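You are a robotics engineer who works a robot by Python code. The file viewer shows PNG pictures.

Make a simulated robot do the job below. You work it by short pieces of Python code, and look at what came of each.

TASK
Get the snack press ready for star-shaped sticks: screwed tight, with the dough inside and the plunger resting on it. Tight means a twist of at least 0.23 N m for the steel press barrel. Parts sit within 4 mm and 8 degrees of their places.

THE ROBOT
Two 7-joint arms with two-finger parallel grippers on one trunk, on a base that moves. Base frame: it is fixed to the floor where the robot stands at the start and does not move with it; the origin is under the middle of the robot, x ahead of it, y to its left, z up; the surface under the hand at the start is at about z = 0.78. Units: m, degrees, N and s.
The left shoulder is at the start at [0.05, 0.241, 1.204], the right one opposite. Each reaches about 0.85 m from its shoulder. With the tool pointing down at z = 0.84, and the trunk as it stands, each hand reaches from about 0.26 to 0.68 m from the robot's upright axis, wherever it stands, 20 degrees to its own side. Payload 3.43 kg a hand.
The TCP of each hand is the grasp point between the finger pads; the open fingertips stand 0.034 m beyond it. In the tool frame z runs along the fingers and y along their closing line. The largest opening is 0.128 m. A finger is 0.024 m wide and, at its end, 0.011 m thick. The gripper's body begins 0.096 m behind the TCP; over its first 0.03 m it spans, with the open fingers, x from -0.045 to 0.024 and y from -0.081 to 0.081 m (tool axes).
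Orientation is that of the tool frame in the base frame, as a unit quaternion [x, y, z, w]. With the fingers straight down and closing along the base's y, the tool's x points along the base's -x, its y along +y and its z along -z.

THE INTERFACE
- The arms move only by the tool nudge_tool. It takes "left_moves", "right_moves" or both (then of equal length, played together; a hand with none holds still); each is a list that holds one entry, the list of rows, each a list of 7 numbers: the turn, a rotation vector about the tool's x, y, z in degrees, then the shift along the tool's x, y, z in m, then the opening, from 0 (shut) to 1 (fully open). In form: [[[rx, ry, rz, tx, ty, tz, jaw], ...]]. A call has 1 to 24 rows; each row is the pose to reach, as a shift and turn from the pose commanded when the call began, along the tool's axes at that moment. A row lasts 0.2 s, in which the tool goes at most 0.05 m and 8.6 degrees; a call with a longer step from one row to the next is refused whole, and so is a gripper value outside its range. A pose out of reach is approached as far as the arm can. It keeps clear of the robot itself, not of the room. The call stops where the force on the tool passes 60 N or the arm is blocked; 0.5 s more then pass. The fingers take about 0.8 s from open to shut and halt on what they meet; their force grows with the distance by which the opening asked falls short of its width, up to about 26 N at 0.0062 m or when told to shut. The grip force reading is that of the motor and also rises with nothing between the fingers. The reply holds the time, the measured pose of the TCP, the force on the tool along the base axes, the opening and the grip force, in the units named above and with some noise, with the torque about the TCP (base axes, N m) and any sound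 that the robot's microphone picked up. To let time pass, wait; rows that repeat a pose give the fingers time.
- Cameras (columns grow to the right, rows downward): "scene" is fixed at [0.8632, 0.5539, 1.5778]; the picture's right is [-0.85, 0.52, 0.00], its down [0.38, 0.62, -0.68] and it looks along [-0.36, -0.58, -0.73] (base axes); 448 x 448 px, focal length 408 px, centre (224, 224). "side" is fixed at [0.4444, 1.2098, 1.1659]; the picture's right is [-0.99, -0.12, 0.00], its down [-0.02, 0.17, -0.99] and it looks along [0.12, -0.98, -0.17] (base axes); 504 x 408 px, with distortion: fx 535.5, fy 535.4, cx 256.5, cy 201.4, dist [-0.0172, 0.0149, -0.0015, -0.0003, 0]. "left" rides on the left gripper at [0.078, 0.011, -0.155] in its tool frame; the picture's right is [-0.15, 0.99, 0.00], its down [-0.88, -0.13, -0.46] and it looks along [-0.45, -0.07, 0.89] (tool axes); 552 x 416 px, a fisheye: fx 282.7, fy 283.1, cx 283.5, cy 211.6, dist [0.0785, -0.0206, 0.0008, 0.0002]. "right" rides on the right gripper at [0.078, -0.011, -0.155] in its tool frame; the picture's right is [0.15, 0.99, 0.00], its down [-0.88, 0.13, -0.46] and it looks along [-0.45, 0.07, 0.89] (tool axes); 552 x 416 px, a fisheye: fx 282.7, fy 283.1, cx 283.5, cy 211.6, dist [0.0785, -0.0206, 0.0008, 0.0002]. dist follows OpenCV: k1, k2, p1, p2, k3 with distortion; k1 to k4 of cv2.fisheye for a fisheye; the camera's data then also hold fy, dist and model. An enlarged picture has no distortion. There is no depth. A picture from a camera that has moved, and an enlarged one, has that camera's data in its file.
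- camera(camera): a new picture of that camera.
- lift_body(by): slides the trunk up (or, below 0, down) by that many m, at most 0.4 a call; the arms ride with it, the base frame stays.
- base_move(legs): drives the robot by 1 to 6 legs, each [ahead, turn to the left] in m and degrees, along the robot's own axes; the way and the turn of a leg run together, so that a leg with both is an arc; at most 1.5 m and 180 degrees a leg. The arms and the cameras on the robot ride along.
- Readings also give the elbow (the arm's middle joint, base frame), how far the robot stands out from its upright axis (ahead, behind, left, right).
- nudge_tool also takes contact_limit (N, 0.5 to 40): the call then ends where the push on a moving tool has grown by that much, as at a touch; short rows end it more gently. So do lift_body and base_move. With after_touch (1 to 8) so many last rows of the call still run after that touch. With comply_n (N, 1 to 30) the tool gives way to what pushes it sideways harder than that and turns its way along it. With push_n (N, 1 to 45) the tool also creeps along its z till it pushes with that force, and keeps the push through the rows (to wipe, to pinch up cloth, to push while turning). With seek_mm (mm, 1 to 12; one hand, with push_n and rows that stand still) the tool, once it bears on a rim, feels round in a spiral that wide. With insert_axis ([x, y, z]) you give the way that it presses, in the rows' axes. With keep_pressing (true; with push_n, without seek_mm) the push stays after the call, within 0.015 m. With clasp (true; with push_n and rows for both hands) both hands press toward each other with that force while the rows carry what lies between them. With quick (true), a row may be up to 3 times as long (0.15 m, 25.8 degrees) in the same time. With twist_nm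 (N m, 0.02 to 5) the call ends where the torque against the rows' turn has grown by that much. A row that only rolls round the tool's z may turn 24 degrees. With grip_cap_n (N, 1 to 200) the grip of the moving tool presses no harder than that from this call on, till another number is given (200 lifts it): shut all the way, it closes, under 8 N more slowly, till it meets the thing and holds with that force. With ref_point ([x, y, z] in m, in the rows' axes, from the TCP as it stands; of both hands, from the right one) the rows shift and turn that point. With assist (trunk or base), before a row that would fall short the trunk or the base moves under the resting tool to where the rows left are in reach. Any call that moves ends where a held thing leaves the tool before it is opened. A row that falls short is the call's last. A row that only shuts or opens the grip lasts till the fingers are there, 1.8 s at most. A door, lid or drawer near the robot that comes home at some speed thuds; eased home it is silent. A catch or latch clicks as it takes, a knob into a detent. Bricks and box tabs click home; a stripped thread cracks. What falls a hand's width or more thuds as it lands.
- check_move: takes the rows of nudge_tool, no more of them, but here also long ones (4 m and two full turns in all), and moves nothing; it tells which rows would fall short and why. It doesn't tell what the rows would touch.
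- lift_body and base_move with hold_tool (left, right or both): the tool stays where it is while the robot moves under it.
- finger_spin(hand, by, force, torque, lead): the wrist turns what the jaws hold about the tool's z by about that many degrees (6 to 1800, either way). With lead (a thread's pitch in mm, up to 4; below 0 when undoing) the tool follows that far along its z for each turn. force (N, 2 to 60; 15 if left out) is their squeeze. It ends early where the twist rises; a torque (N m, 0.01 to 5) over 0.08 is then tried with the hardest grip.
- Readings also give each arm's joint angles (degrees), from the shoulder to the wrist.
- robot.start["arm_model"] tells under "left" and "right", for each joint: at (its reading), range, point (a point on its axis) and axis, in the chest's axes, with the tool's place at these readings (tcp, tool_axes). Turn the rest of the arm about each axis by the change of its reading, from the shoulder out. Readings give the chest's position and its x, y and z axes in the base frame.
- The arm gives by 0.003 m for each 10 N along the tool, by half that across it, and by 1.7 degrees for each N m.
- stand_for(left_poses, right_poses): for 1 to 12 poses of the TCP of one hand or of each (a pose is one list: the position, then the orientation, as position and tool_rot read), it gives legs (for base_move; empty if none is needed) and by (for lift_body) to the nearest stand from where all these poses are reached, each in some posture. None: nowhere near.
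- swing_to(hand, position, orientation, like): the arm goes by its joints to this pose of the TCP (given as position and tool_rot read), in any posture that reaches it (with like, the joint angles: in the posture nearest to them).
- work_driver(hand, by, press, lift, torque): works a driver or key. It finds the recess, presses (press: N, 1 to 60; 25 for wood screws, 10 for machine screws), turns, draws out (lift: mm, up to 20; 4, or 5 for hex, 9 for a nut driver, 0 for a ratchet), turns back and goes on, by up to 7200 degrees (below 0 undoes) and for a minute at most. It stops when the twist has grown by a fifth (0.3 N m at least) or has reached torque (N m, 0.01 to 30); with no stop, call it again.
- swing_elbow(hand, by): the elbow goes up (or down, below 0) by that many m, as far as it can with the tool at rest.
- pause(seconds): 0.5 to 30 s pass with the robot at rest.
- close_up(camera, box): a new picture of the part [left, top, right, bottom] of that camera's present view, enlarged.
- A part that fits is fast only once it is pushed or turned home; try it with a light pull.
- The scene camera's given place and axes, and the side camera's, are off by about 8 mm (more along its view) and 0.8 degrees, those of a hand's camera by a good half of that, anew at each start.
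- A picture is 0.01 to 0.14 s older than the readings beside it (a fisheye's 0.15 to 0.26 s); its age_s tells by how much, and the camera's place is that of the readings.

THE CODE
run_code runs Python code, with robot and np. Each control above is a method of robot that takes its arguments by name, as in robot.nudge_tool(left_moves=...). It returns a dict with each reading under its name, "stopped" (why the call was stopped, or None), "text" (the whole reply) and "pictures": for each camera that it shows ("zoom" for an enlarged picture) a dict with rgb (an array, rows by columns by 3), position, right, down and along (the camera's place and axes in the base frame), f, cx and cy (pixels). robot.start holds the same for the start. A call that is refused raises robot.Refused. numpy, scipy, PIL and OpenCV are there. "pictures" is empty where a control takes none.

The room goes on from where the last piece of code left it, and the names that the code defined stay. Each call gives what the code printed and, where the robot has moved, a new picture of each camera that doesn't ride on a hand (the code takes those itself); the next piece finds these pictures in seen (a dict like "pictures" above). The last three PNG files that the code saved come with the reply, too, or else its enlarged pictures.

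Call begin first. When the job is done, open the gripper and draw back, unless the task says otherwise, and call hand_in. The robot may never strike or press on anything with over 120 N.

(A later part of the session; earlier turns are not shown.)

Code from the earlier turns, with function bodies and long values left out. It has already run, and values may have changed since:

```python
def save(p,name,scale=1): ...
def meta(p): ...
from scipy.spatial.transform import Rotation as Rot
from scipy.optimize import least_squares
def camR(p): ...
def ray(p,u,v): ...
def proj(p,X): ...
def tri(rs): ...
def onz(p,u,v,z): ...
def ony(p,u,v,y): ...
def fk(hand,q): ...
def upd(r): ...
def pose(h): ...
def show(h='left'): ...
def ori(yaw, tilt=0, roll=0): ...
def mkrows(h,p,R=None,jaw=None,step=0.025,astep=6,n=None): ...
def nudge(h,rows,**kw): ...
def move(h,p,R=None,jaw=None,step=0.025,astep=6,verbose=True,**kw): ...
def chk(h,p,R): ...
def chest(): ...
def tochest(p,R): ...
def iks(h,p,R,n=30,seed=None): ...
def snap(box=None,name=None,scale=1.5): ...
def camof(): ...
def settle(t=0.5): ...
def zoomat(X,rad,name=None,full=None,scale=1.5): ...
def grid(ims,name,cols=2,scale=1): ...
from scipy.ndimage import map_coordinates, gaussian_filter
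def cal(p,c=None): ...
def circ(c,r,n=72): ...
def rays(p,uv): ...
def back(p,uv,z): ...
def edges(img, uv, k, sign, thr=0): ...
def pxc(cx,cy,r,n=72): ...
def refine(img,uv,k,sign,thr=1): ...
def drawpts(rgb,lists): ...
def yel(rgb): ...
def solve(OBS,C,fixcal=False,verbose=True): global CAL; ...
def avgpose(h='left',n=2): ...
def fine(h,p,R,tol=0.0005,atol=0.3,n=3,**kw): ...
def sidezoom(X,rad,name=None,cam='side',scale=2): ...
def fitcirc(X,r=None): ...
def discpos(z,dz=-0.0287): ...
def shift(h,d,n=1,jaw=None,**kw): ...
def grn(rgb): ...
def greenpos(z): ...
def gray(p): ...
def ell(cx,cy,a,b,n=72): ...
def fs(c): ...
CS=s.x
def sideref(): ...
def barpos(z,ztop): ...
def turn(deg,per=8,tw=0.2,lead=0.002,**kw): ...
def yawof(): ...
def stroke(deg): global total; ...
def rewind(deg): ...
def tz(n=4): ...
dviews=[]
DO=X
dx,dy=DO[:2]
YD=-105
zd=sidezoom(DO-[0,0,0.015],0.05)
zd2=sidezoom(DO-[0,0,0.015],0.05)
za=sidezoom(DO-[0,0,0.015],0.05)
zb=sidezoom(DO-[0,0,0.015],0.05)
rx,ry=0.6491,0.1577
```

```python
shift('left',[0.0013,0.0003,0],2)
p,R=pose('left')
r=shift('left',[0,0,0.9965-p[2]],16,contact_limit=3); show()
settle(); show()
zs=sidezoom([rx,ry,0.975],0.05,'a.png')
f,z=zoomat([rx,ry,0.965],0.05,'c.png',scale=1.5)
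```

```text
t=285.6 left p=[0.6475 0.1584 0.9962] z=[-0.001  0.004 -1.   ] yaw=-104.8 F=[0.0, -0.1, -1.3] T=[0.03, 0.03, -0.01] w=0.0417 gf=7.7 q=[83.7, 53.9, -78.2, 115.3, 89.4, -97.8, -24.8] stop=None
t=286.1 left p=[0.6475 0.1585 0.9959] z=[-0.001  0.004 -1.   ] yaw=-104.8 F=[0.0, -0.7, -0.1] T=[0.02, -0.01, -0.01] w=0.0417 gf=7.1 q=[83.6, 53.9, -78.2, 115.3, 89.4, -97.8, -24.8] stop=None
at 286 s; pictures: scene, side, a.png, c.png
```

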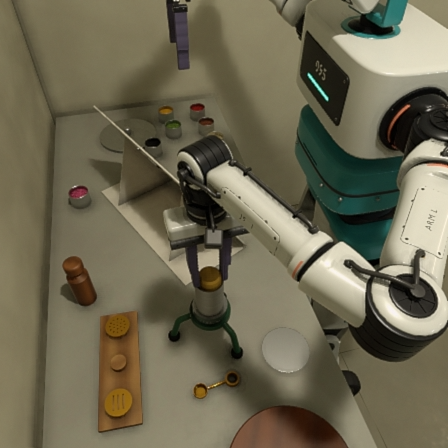

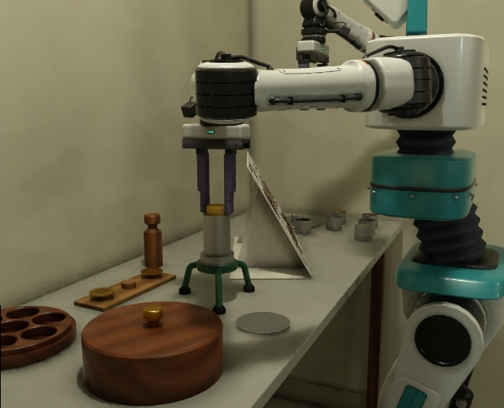

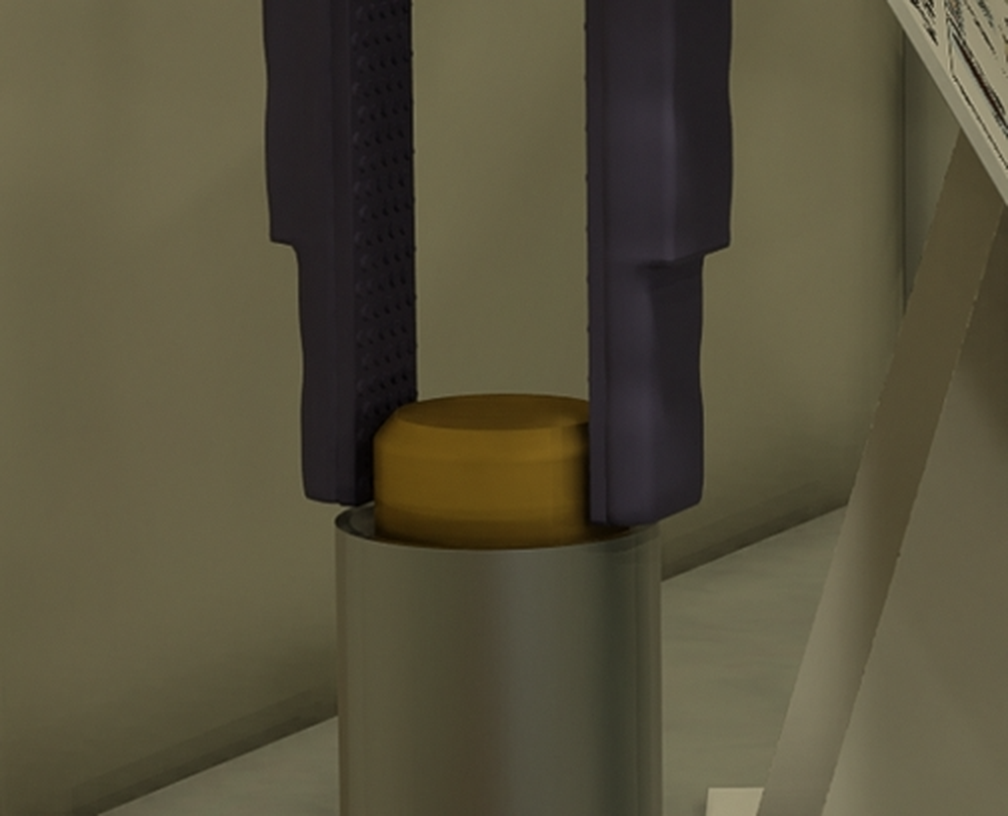

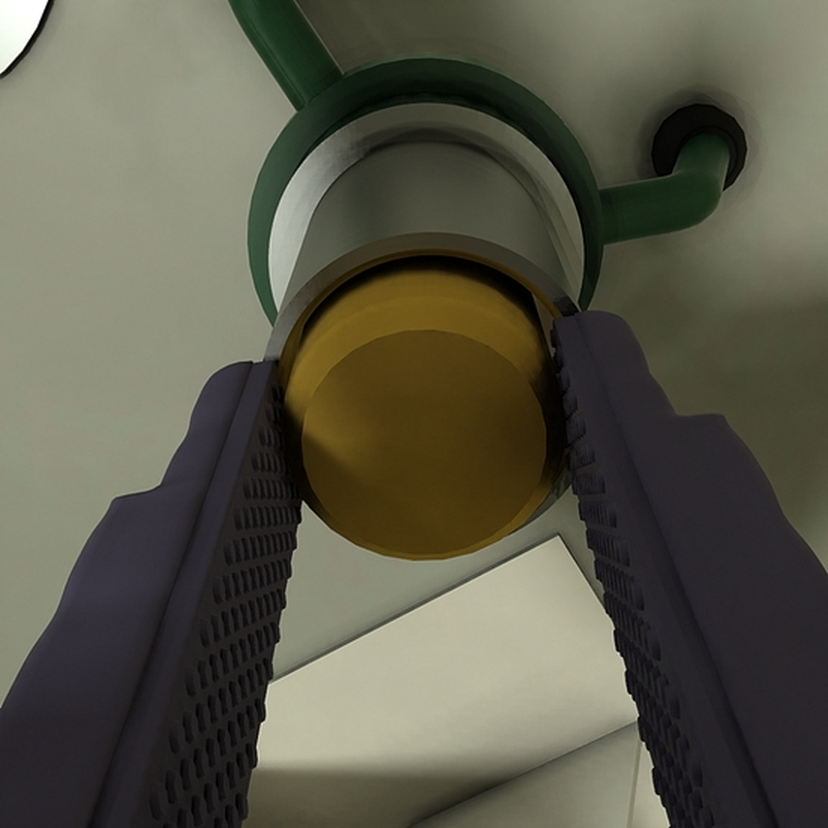

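```python
def extra(r): return [l for l in r['text'].split('\n') if not l.startswith(('left','right','chest','time','trunk','robot','stands'))]
r=nudge('left',[[0,0,0,0,0,0,0.047/0.128]]); print(extra(r)); r=upd(robot.pause(seconds=1)); print(extra(r)); show()
shift('left',[0,0,0.025],4,jaw=0.6)
move('left',[0.675,0.105,1.03],ori(-70),jaw=0.8); settle()
fD,zD=zoomat([rx,ry,0.94],0.045,'a.png')
zc=sidezoom([rx,ry,0.93],0.06,'b.png',cam='scene')
```

```text
[]
[]
t=287.9 left p=[0.6475 0.1585 0.9959] z=[ 0.002  0.004 -1.   ] yaw=-104.8 F=[0.0, 0.5, 1.5] T=[-0.02, 0.0, 0.0] w=0.0467 gf=0.1 q=[83.6, 53.9, -78.2, 115.3, 89.4, -97.7, -24.9] stop=None
t=290.7 left p=[0.6757 0.1046 1.03  ] z=[-0.005 -0.004 -1.   ] yaw=-70.0 F=[-0.1, -0.7, -0.6] T=[0.0, 0.03, -0.04] w=0.1027 gf=0.0 q=[87.2, 42.4, -77.3, 103.4, 90.9, -101.0, 9.8] stop=None
at 291 s; pictures: scene, side, a.png, b.png
```

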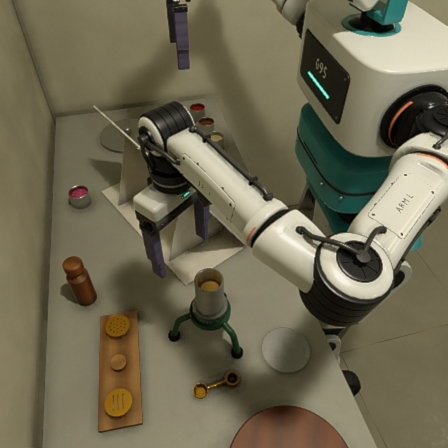

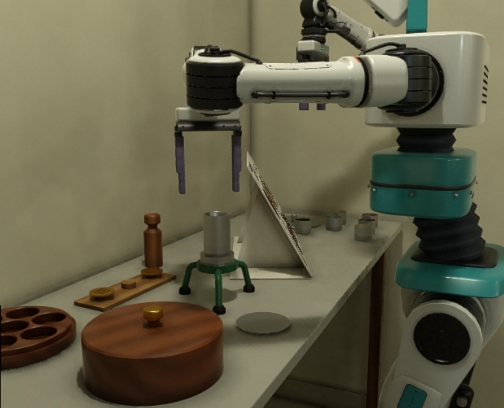

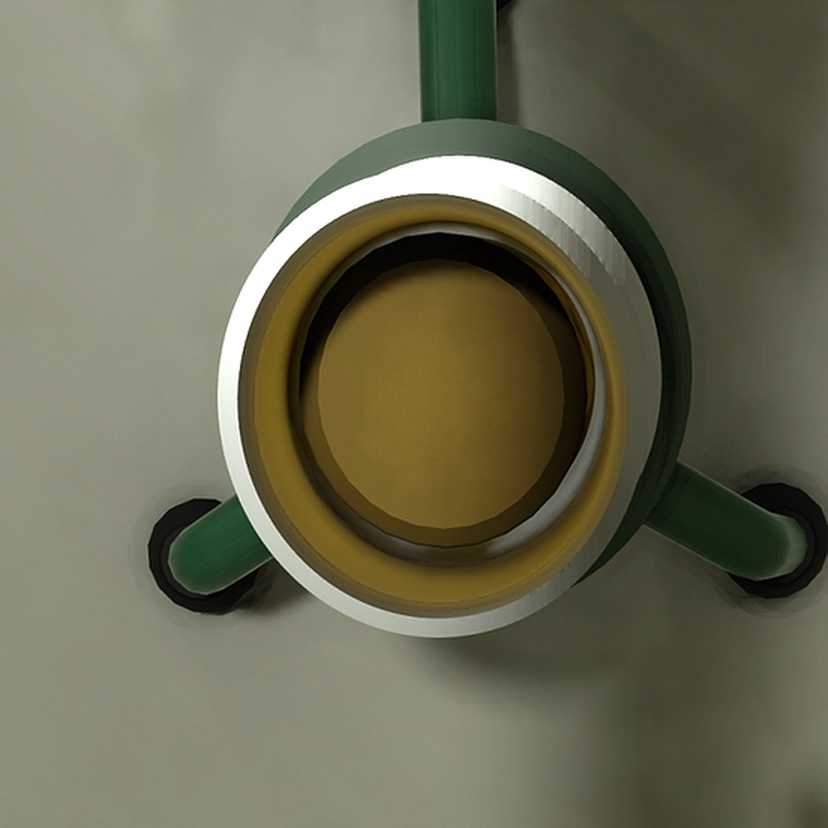

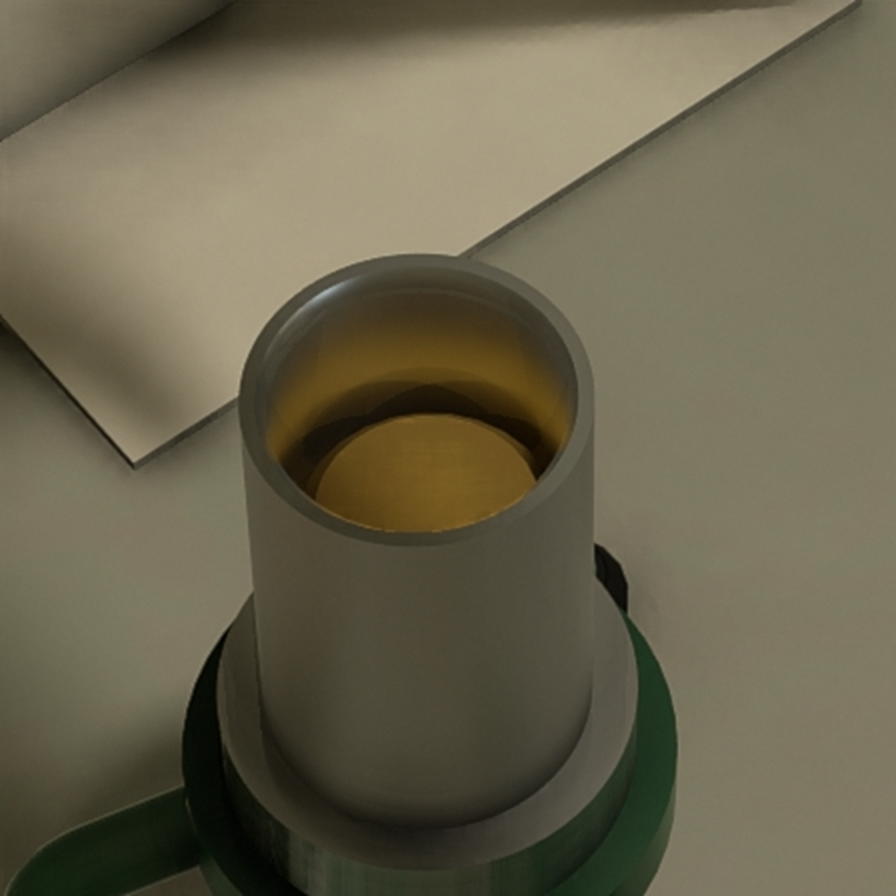

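```python
print('dough top',tri([ray(cal(zD),441/1.5,394/1.5)]+[(np.array([rx,ry,0.9]),np.array([0,0,1.]))]))
a=back(cal(zD),[[319/1.5,397/1.5],[565/1.5,392/1.5]],0.9285); print('top dia at .9285',np.linalg.norm(a[0]-a[1]))
a=back(cal(dviews[0][1]),[[196,292],[373,292]],0.8397); print('top dia before',np.linalg.norm(a[0]-a[1]))
PL=np.array([0.854,-0.057,0.91])
RP=ori(-35,20)
for p in ([0.76,0.06,1.03],[0.825,-0.037,0.965],[0.849,-0.053,0.864]): chk('left',p,RP)
zp=sidezoom([0.854,-0.057,0.845],0.08,'a.png')
```

```text
dough top (array([0.6484, 0.1583, 0.9172]), [0.0009, 0.0009])
top dia at .9285 0.0363320087798127
top dia before 0.036192417532552465
every row is in reach
every row is in reach
every row is in reach
at 291 s; pictures: scene, side, a.png
```

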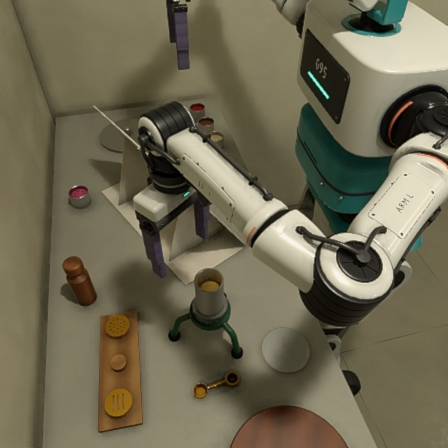

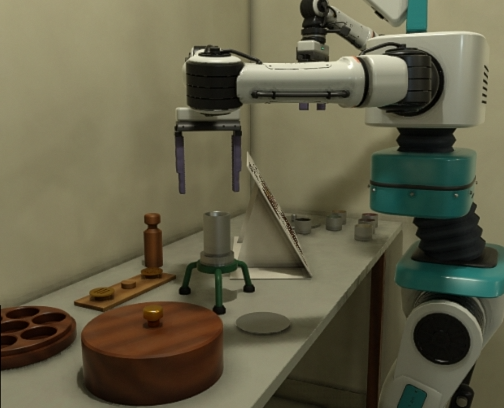

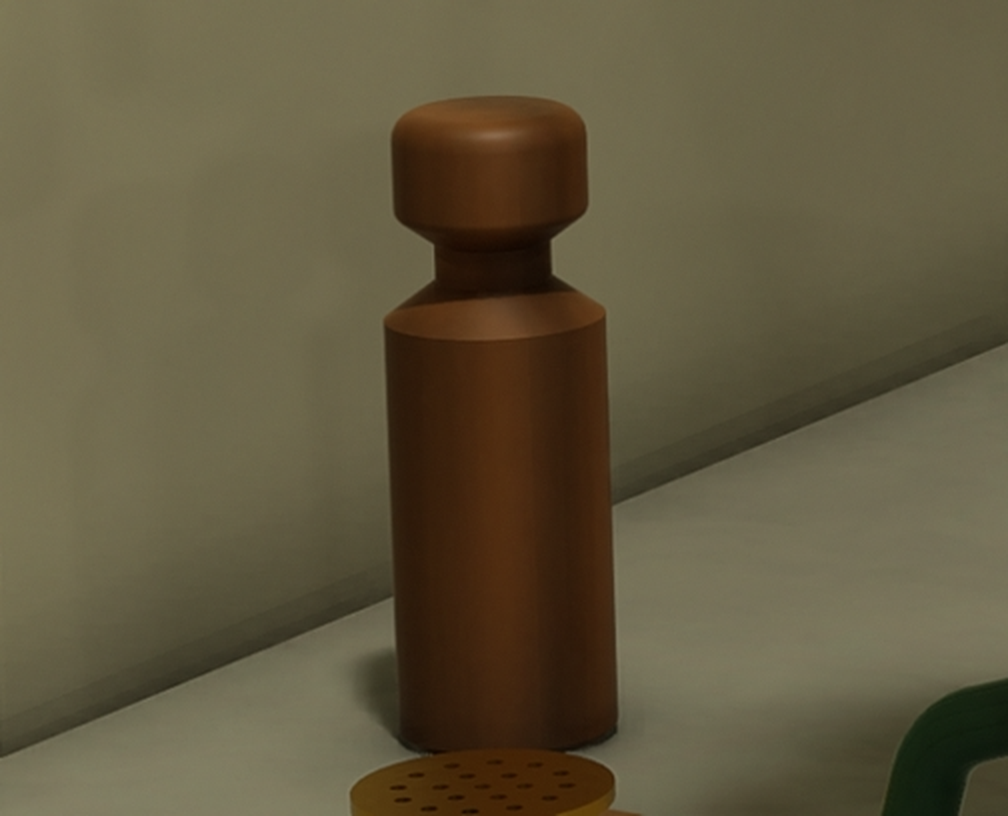

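```python
move('left',[0.76,0.07,1.03],RP,step=0.015)
pviews=[]
for p,R in [([0.825,-0.037,0.975],RP),([0.835,-0.02,0.975],ori(-35,20)*Rot.from_euler('z',45,degrees=True))]:
    move('left',p,R,step=0.015); settle()
    pviews.append(zoomat([0.854,-0.057,0.865],0.06))
grid([v[1]['rgb'] for v in pviews],'a.png',scale=1.3)
zps=sidezoom([0.854,-0.057,0.845],0.08,'b.png',cam='scene')
```

```text
t=293.0 left p=[0.7568 0.0719 1.0289] z=[ 0.282 -0.198 -0.939] yaw=-35.0 F=[0.1, -0.7, 0.1] T=[-0.01, -0.02, -0.05] w=0.1027 gf=0.1 q=[84.5, 44.0, -76.0, 101.6, 75.1, -85.3, 40.2] stop=None
t=295.4 left p=[ 0.8278 -0.0388  0.9749] z=[ 0.281 -0.188 -0.941] yaw=-35.3 F=[0.2, 0.7, 0.4] T=[-0.02, -0.01, 0.0] w=0.1027 gf=0.1 q=[83.7, 19.9, -80.9, 67.3, 71.3, -77.3, 31.3] stop=None
t=298.0 left p=[ 0.8344 -0.0194  0.9754] z=[ 0.283 -0.198 -0.938] yaw=-81.7 F=[-0.2, 0.9, 0.2] T=[-0.01, -0.01, 0.0] w=0.1027 gf=0.0 q=[85.5, 23.4, -84.1, 69.4, 74.5, -74.9, -14.1] stop=None
at 298 s; pictures: scene, side, a.png, b.png
```

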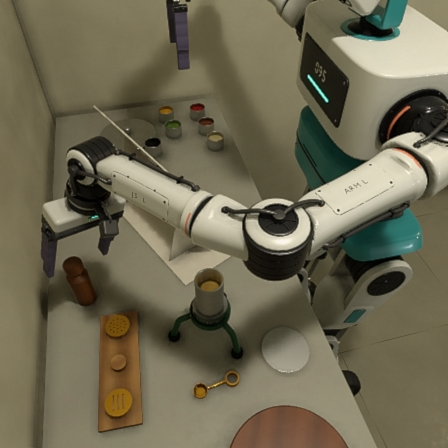

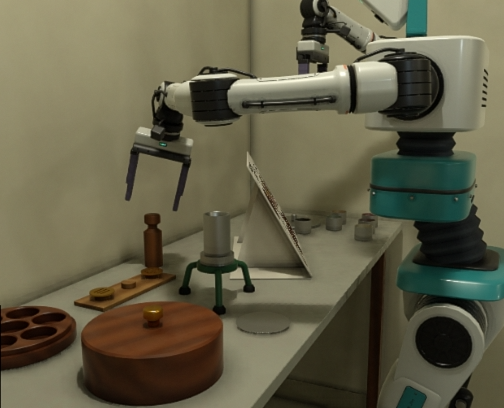

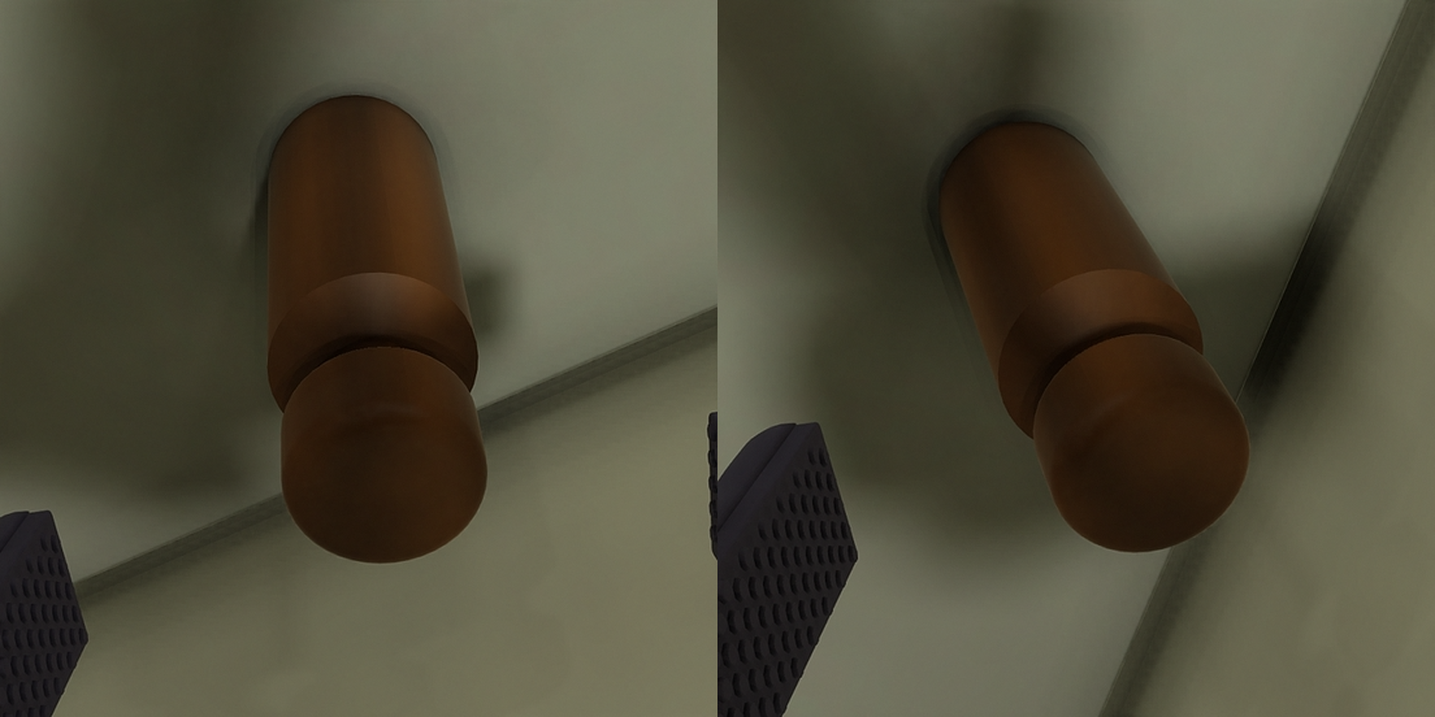

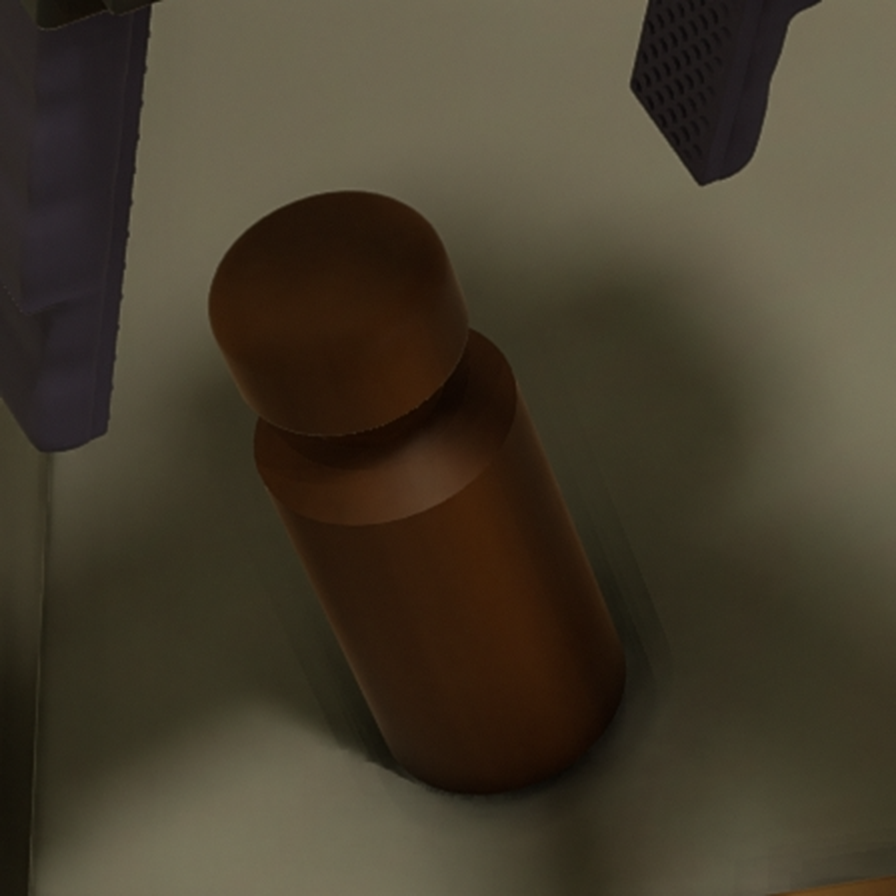

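```python
def red(rgb):
    a=np.asarray(rgb).astype(float)+4; return a[:,:,0]/(a[:,:,1])*100
def snapx(img,u,v,k=5):
    g=gaussian_filter(img,0.8); s=np.arange(-k,k,.25); w=map_coordinates(g,[v-.5+0*s,u-.5+s],order=1); return u+s[np.argmax(np.abs(np.gradient(w)))],v
sil=[]
for p,sc,pts in [(cal(pviews[0][1]),1.3,[(269,250),(268,330),(447,210),(466,300)]),(cal(pviews[1][1]),1.3,[(237,255),(272,360),(402,190),(452,275)]),(cal(zp,CS),2,[(387,400),(397,700),(608,400),(617,700)])]:
    for u,v in pts:
        uv=snapx(red(p['rgb']),u/sc,v/sc); sil.append(ray(p,*uv))
def fcyl(c): return [abs((d[0]*(c[1]-o[1])-d[1]*(c[0]-o[0])))/np.hypot(d[0],d[1])*1000-c[2]*1000 for o,d in sil]
s=least_squares(fcyl,[0.854,-0.057,0.0225]); print(s.x,s.fun.round(1))
px,py,pr=s.x
for n,uv,dd in [('top',(490,108),0),('shoulder',(496,321),0),('knob low',(491,210),0)]: print(n,ony(cal(zp,CS),uv[0]/2,uv[1]/2,py))
print(proj(cal(pviews[0][1]),circ([px,py,0.78],pr,8))*1.3)
```

```text
[ 0.855  -0.058   0.0231] [ 0.8  0.6  0.3 -0.1 -0.9 -0.6  1.2  1.  -1.  -1.4  0.1  0. ]
top [ 0.8542 -0.058   0.9139]
shoulder [ 0.8543 -0.058   0.8685]
knob low [ 0.8546 -0.058   0.8922]
[[411.9879 248.9278]
 [439.6049 193.7685]
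 [418.4378 134.5642]
 [357.2467 108.6116]
 [294.7543 134.6069]
 [271.1173 194.2909]
 [297.0733 249.5782]
 [354.2874 270.9949]]
at 298 s; pictures: none, as the robot has not moved
```

```python
ims=[]
for p in [cal(pviews[0][1]),cal(pviews[1][1]),cal(zp,CS)]:
    ims.append(drawpts(p['rgb'],[proj(p,circ([px,py,0.78],pr,36)),proj(p,circ([px,py,0.8685],pr,36))]))
grid(ims[:2],'a.png',scale=1.7); save({'rgb':ims[2]},'b.png',2)
```

```text
at 298 s; pictures: a.png, b.png
```

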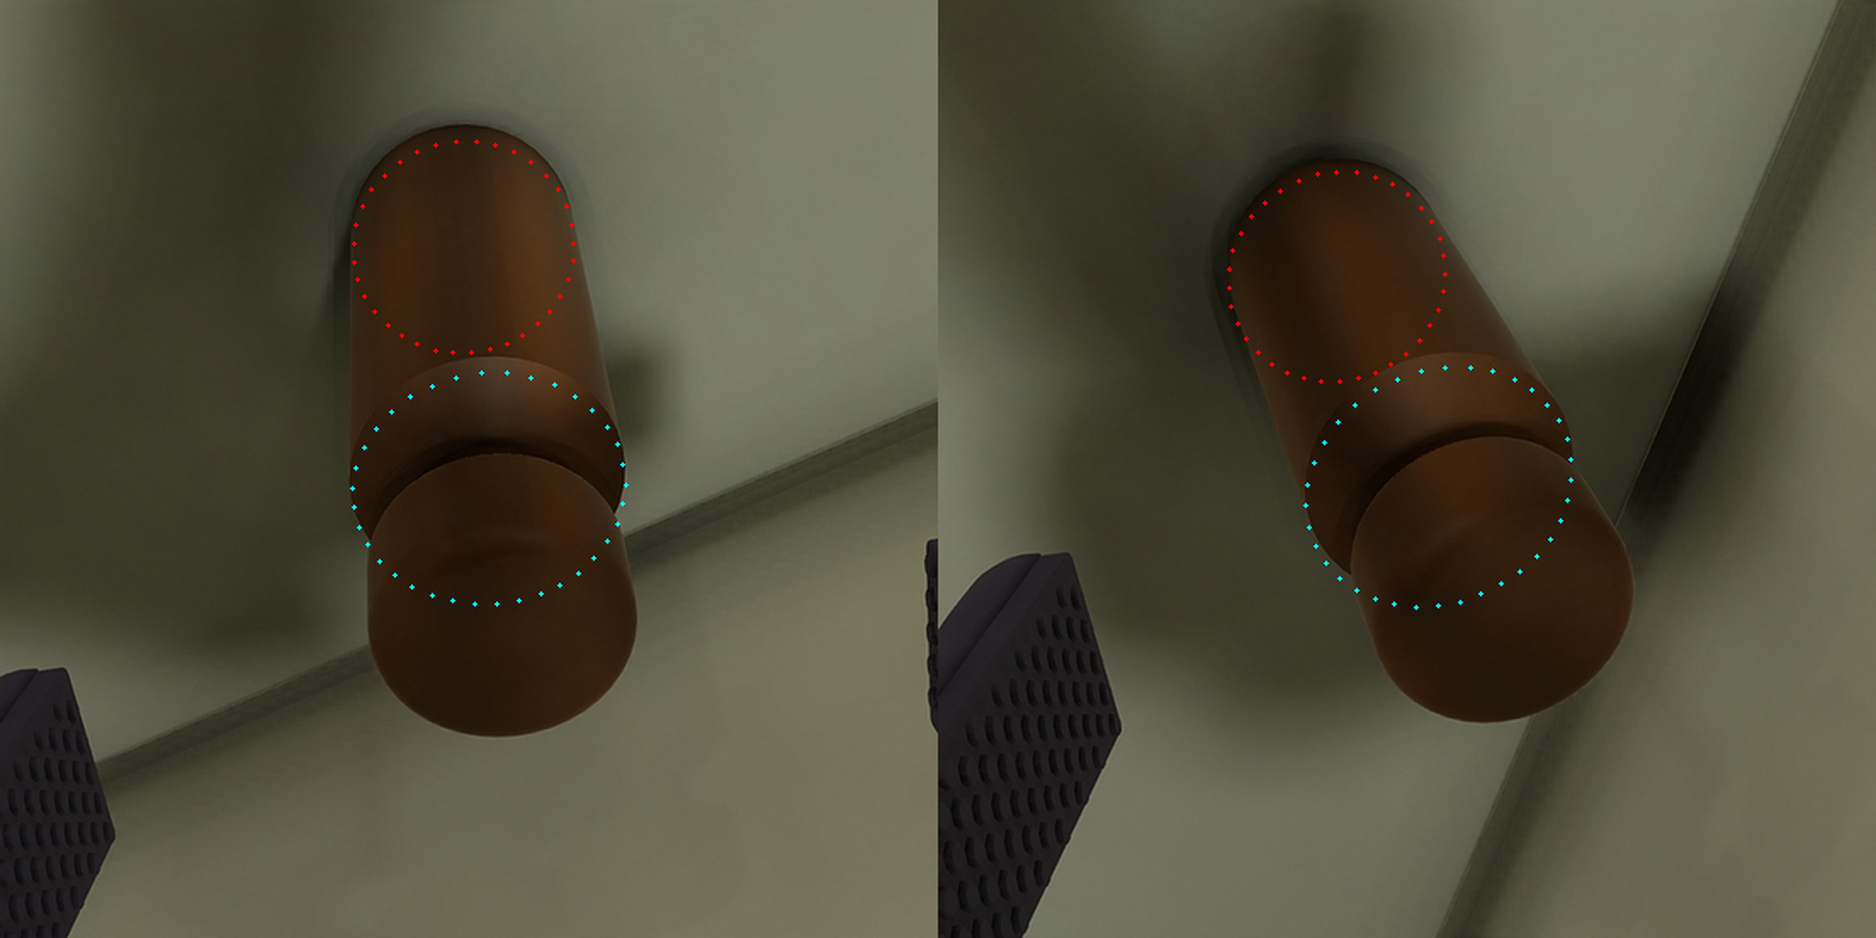

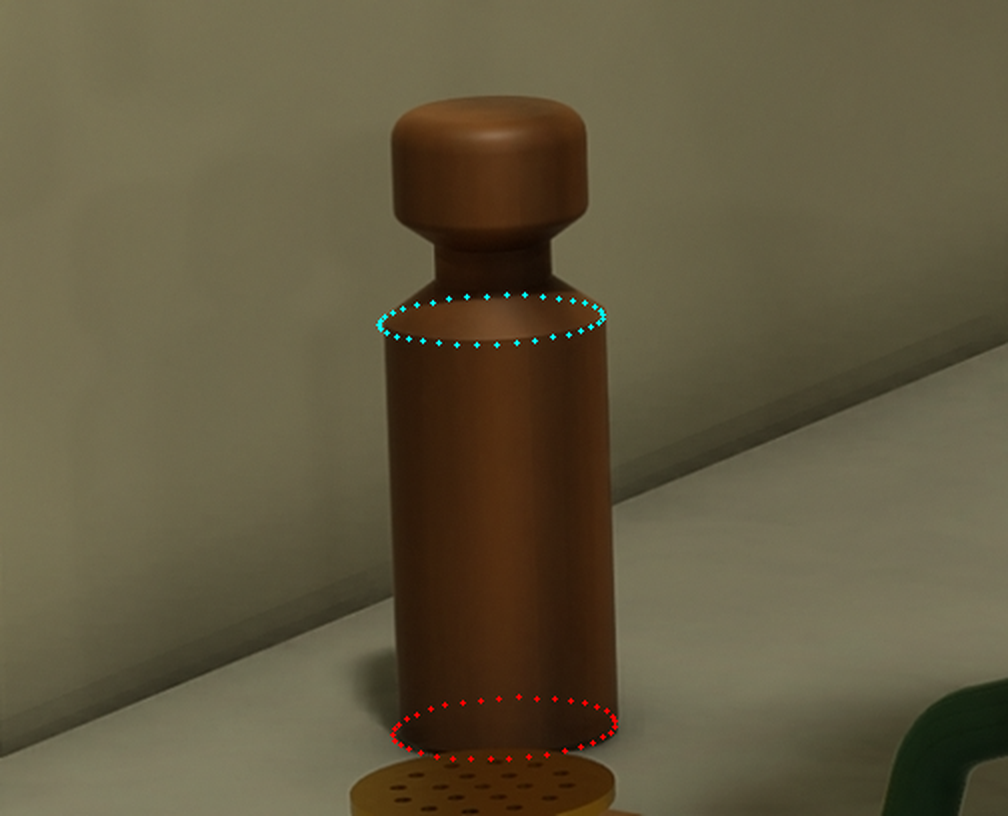

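```python
px,py=0.8525,-0.0556
zt_=RP.apply([0,0,1]); G=np.array([px,py,0.850])-0.017*zt_
move('left',G-0.10*zt_,RP,jaw=0.6,step=0.015)
move('left',G,RP,step=0.006,contact_limit=3); settle(); show(); print(G)
zs=sidezoom([px,py,0.85],0.08,'a.png')
f,z=zoomat([px,py,0.86],0.06,'b.png')
```

```text
t=300.5 left p=[ 0.8195 -0.0332  0.96  ] z=[ 0.278 -0.194 -0.941] yaw=-34.8 F=[-0.7, 0.0, 0.5] T=[-0.01, -0.04, -0.05] w=0.0787 gf=0.0 q=[81.9, 21.9, -81.4, 71.1, 70.3, -76.1, 33.7] stop=None
t=304.9 left p=[ 0.8485 -0.0522  0.8667] z=[ 0.278 -0.194 -0.941] yaw=-34.8 F=[-0.3, -1.1, 0.1] T=[0.02, -0.01, -0.02] w=0.0765 gf=0.1 q=[74.1, 12.6, -82.2, 51.6, 67.0, -65.5, 25.1] stop=None
t=305.4 left p=[ 0.8483 -0.0521  0.8667] z=[ 0.278 -0.194 -0.941] yaw=-34.8 F=[-0.5, 0.7, -1.0] T=[0.0, 0.02, 0.0] w=0.0765 gf=0.1 q=[74.1, 12.6, -82.2, 51.7, 67.0, -65.5, 25.2] stop=None
[ 0.8477 -0.0523  0.866 ]
at 305 s; pictures: scene, side, a.png, b.png
```

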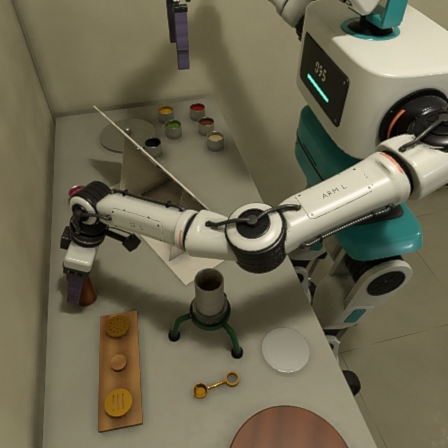

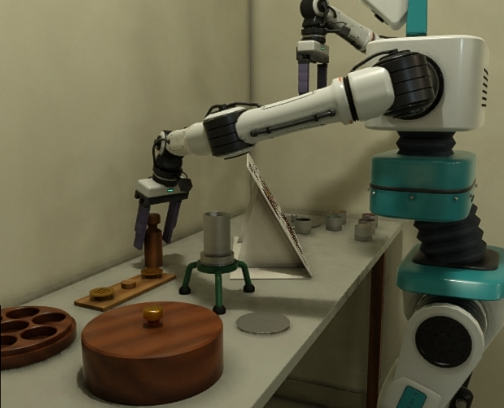

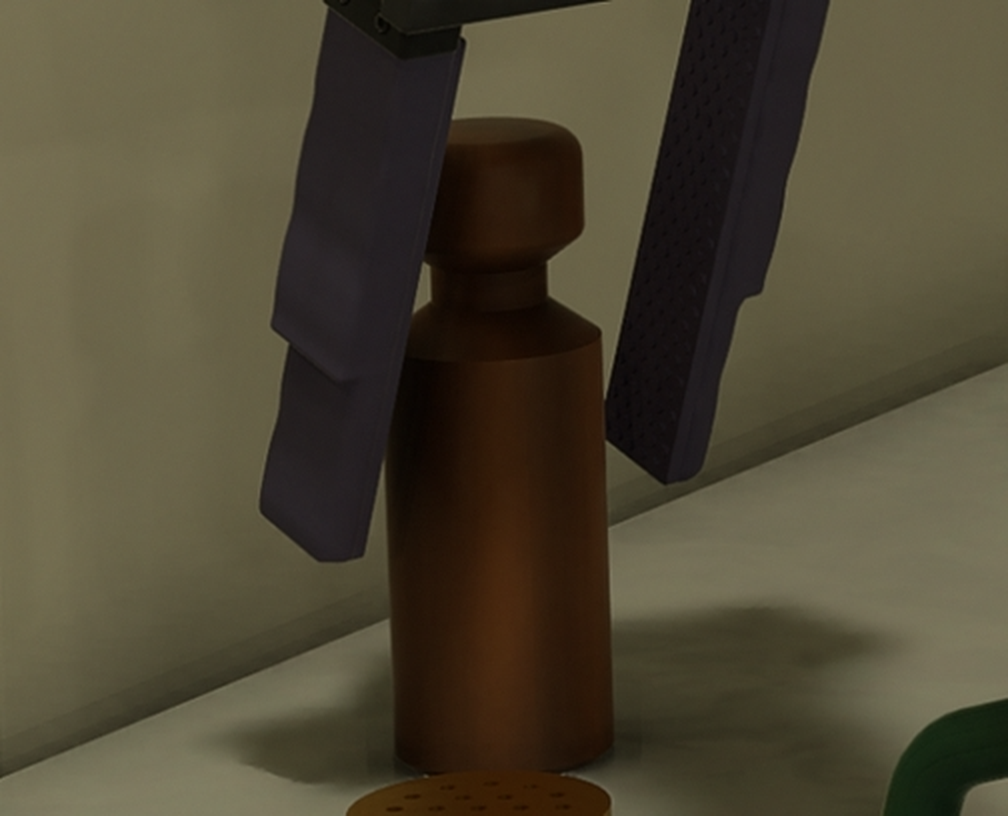

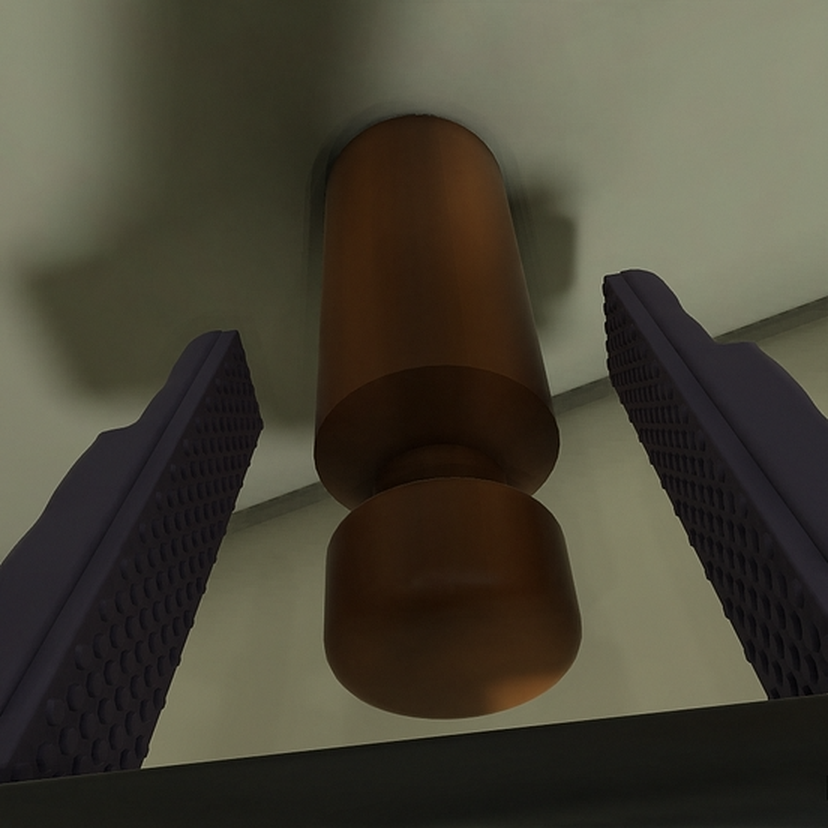

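```python
nudge('left',[[0,0,0,0,0,0,0.054/0.128]])
r=nudge('left',[[0,0,0,0,0,0,0.0]],grip_cap_n=18); settle(0.5); show()
pg,Rg=pose('left')
shift('left',[0,0,0.02],4); settle(1); show()
zs=sidezoom([px,py,0.86],0.08,'a.png')
f,z=zoomat([px,py,0.88],0.06,'b.png')
off=np.array([px,py,0.78])-pg; print(off)
T=np.array([rx,ry,0.975])-off
for p in ([0.83,-0.03,1.07],T): chk('left',p,RP)
```

```text
t=308.7 left p=[ 0.8485 -0.052   0.8668] z=[ 0.278 -0.194 -0.941] yaw=-34.8 F=[-0.2, 0.7, 0.2] T=[0.01, 0.02, 0.03] w=0.0449 gf=17.9 q=[74.1, 12.6, -82.2, 51.7, 67.0, -65.5, 25.2] stop=None
t=310.8 left p=[ 0.8482 -0.0519  0.8863] z=[ 0.278 -0.194 -0.941] yaw=-34.8 F=[0.3, -0.1, -0.7] T=[0.0, 0.04, 0.0] w=0.0449 gf=17.6 q=[76.3, 13.7, -83.0, 53.8, 68.6, -67.0, 26.0] stop=None
[ 0.004  -0.0036 -0.0868]
every row is in reach
every row is in reach
at 311 s; pictures: scene, side, a.png, b.png
```

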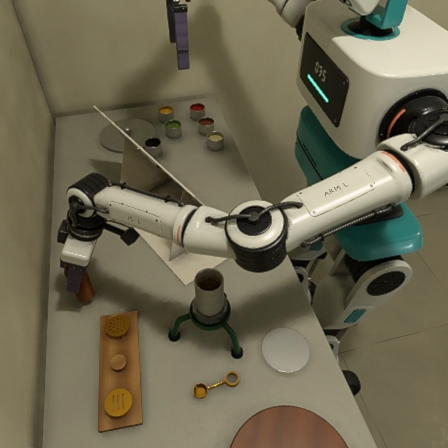

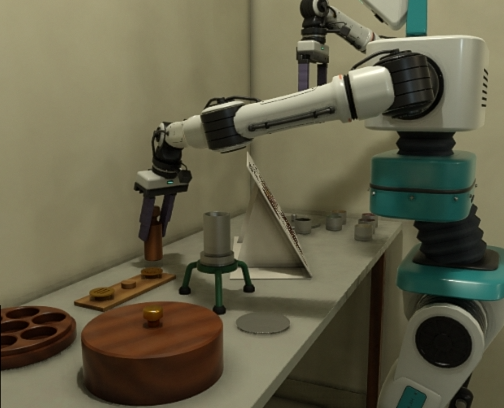

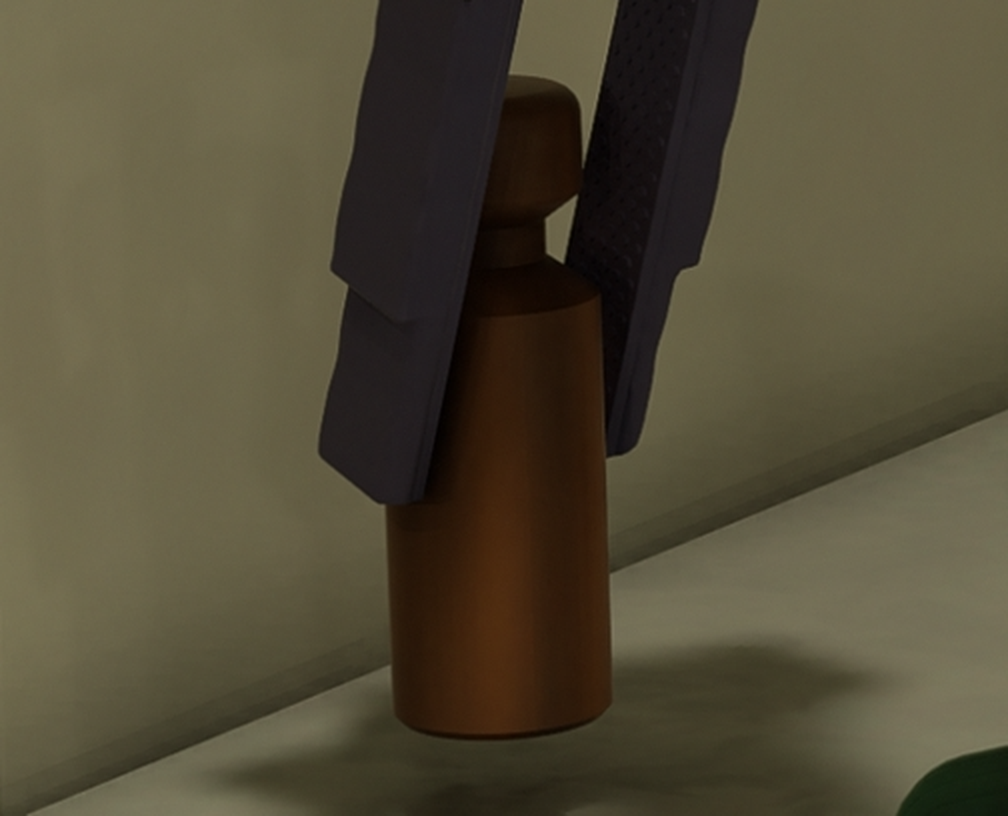

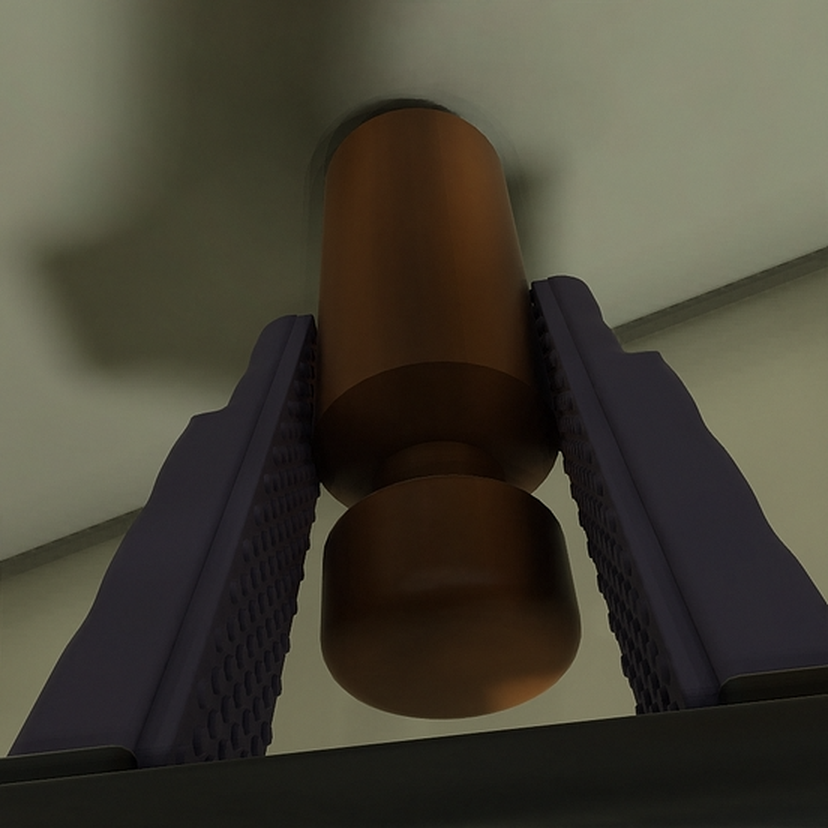

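```python
move('left',[0.83,-0.03,1.07],RP,step=0.015)
T=np.array([rx,ry,0.983])-off
move('left',T,RP,step=0.014)
move('left',T-[0,0,0.017],RP,step=0.004,contact_limit=3); settle(); show()
zs=sidezoom([rx,ry,0.975],0.05,'a.png')
zc=sidezoom([rx,ry,0.97],0.05,'b.png',cam='scene')
f,z=zoomat([rx,ry,0.98],0.05,'c.png',scale=1.5)
```

```text
t=314.1 left p=[ 0.829  -0.0292  1.0708] z=[ 0.283 -0.202 -0.938] yaw=-35.4 F=[0.5, -0.4, -1.2] T=[0.04, -0.03, 0.03] w=0.0449 gf=18.1 q=[91.4, 20.7, -75.7, 67.5, 75.5, -86.4, 29.2] stop=None
t=318.2 left p=[0.6454 0.1617 1.068 ] z=[ 0.279 -0.195 -0.94 ] yaw=-34.8 F=[-0.1, 0.8, -1.9] T=[0.0, -0.01, 0.01] w=0.0449 gf=16.9 q=[85.9, 64.7, -68.1, 131.1, 85.4, -92.1, 49.4] stop=None
t=319.4 left p=[0.646  0.1609 1.0536] z=[ 0.28  -0.195 -0.94 ] yaw=-34.7 F=[0.5, -0.7, -1.2] T=[0.01, 0.0, 0.04] w=0.0449 gf=17.9 q=[84.0, 65.0, -69.2, 131.9, 83.1, -90.5, 49.7] stop=None
t=319.9 left p=[0.6459 0.1607 1.0538] z=[ 0.28  -0.195 -0.94 ] yaw=-34.7 F=[0.2, 0.1, -0.4] T=[-0.01, 0.02, 0.0] w=0.0449 gf=17.5 q=[84.0, 65.0, -69.1, 131.8, 83.2, -90.5, 49.7] stop=None
at 320 s; pictures: scene, side, a.png, b.png, c.png
```

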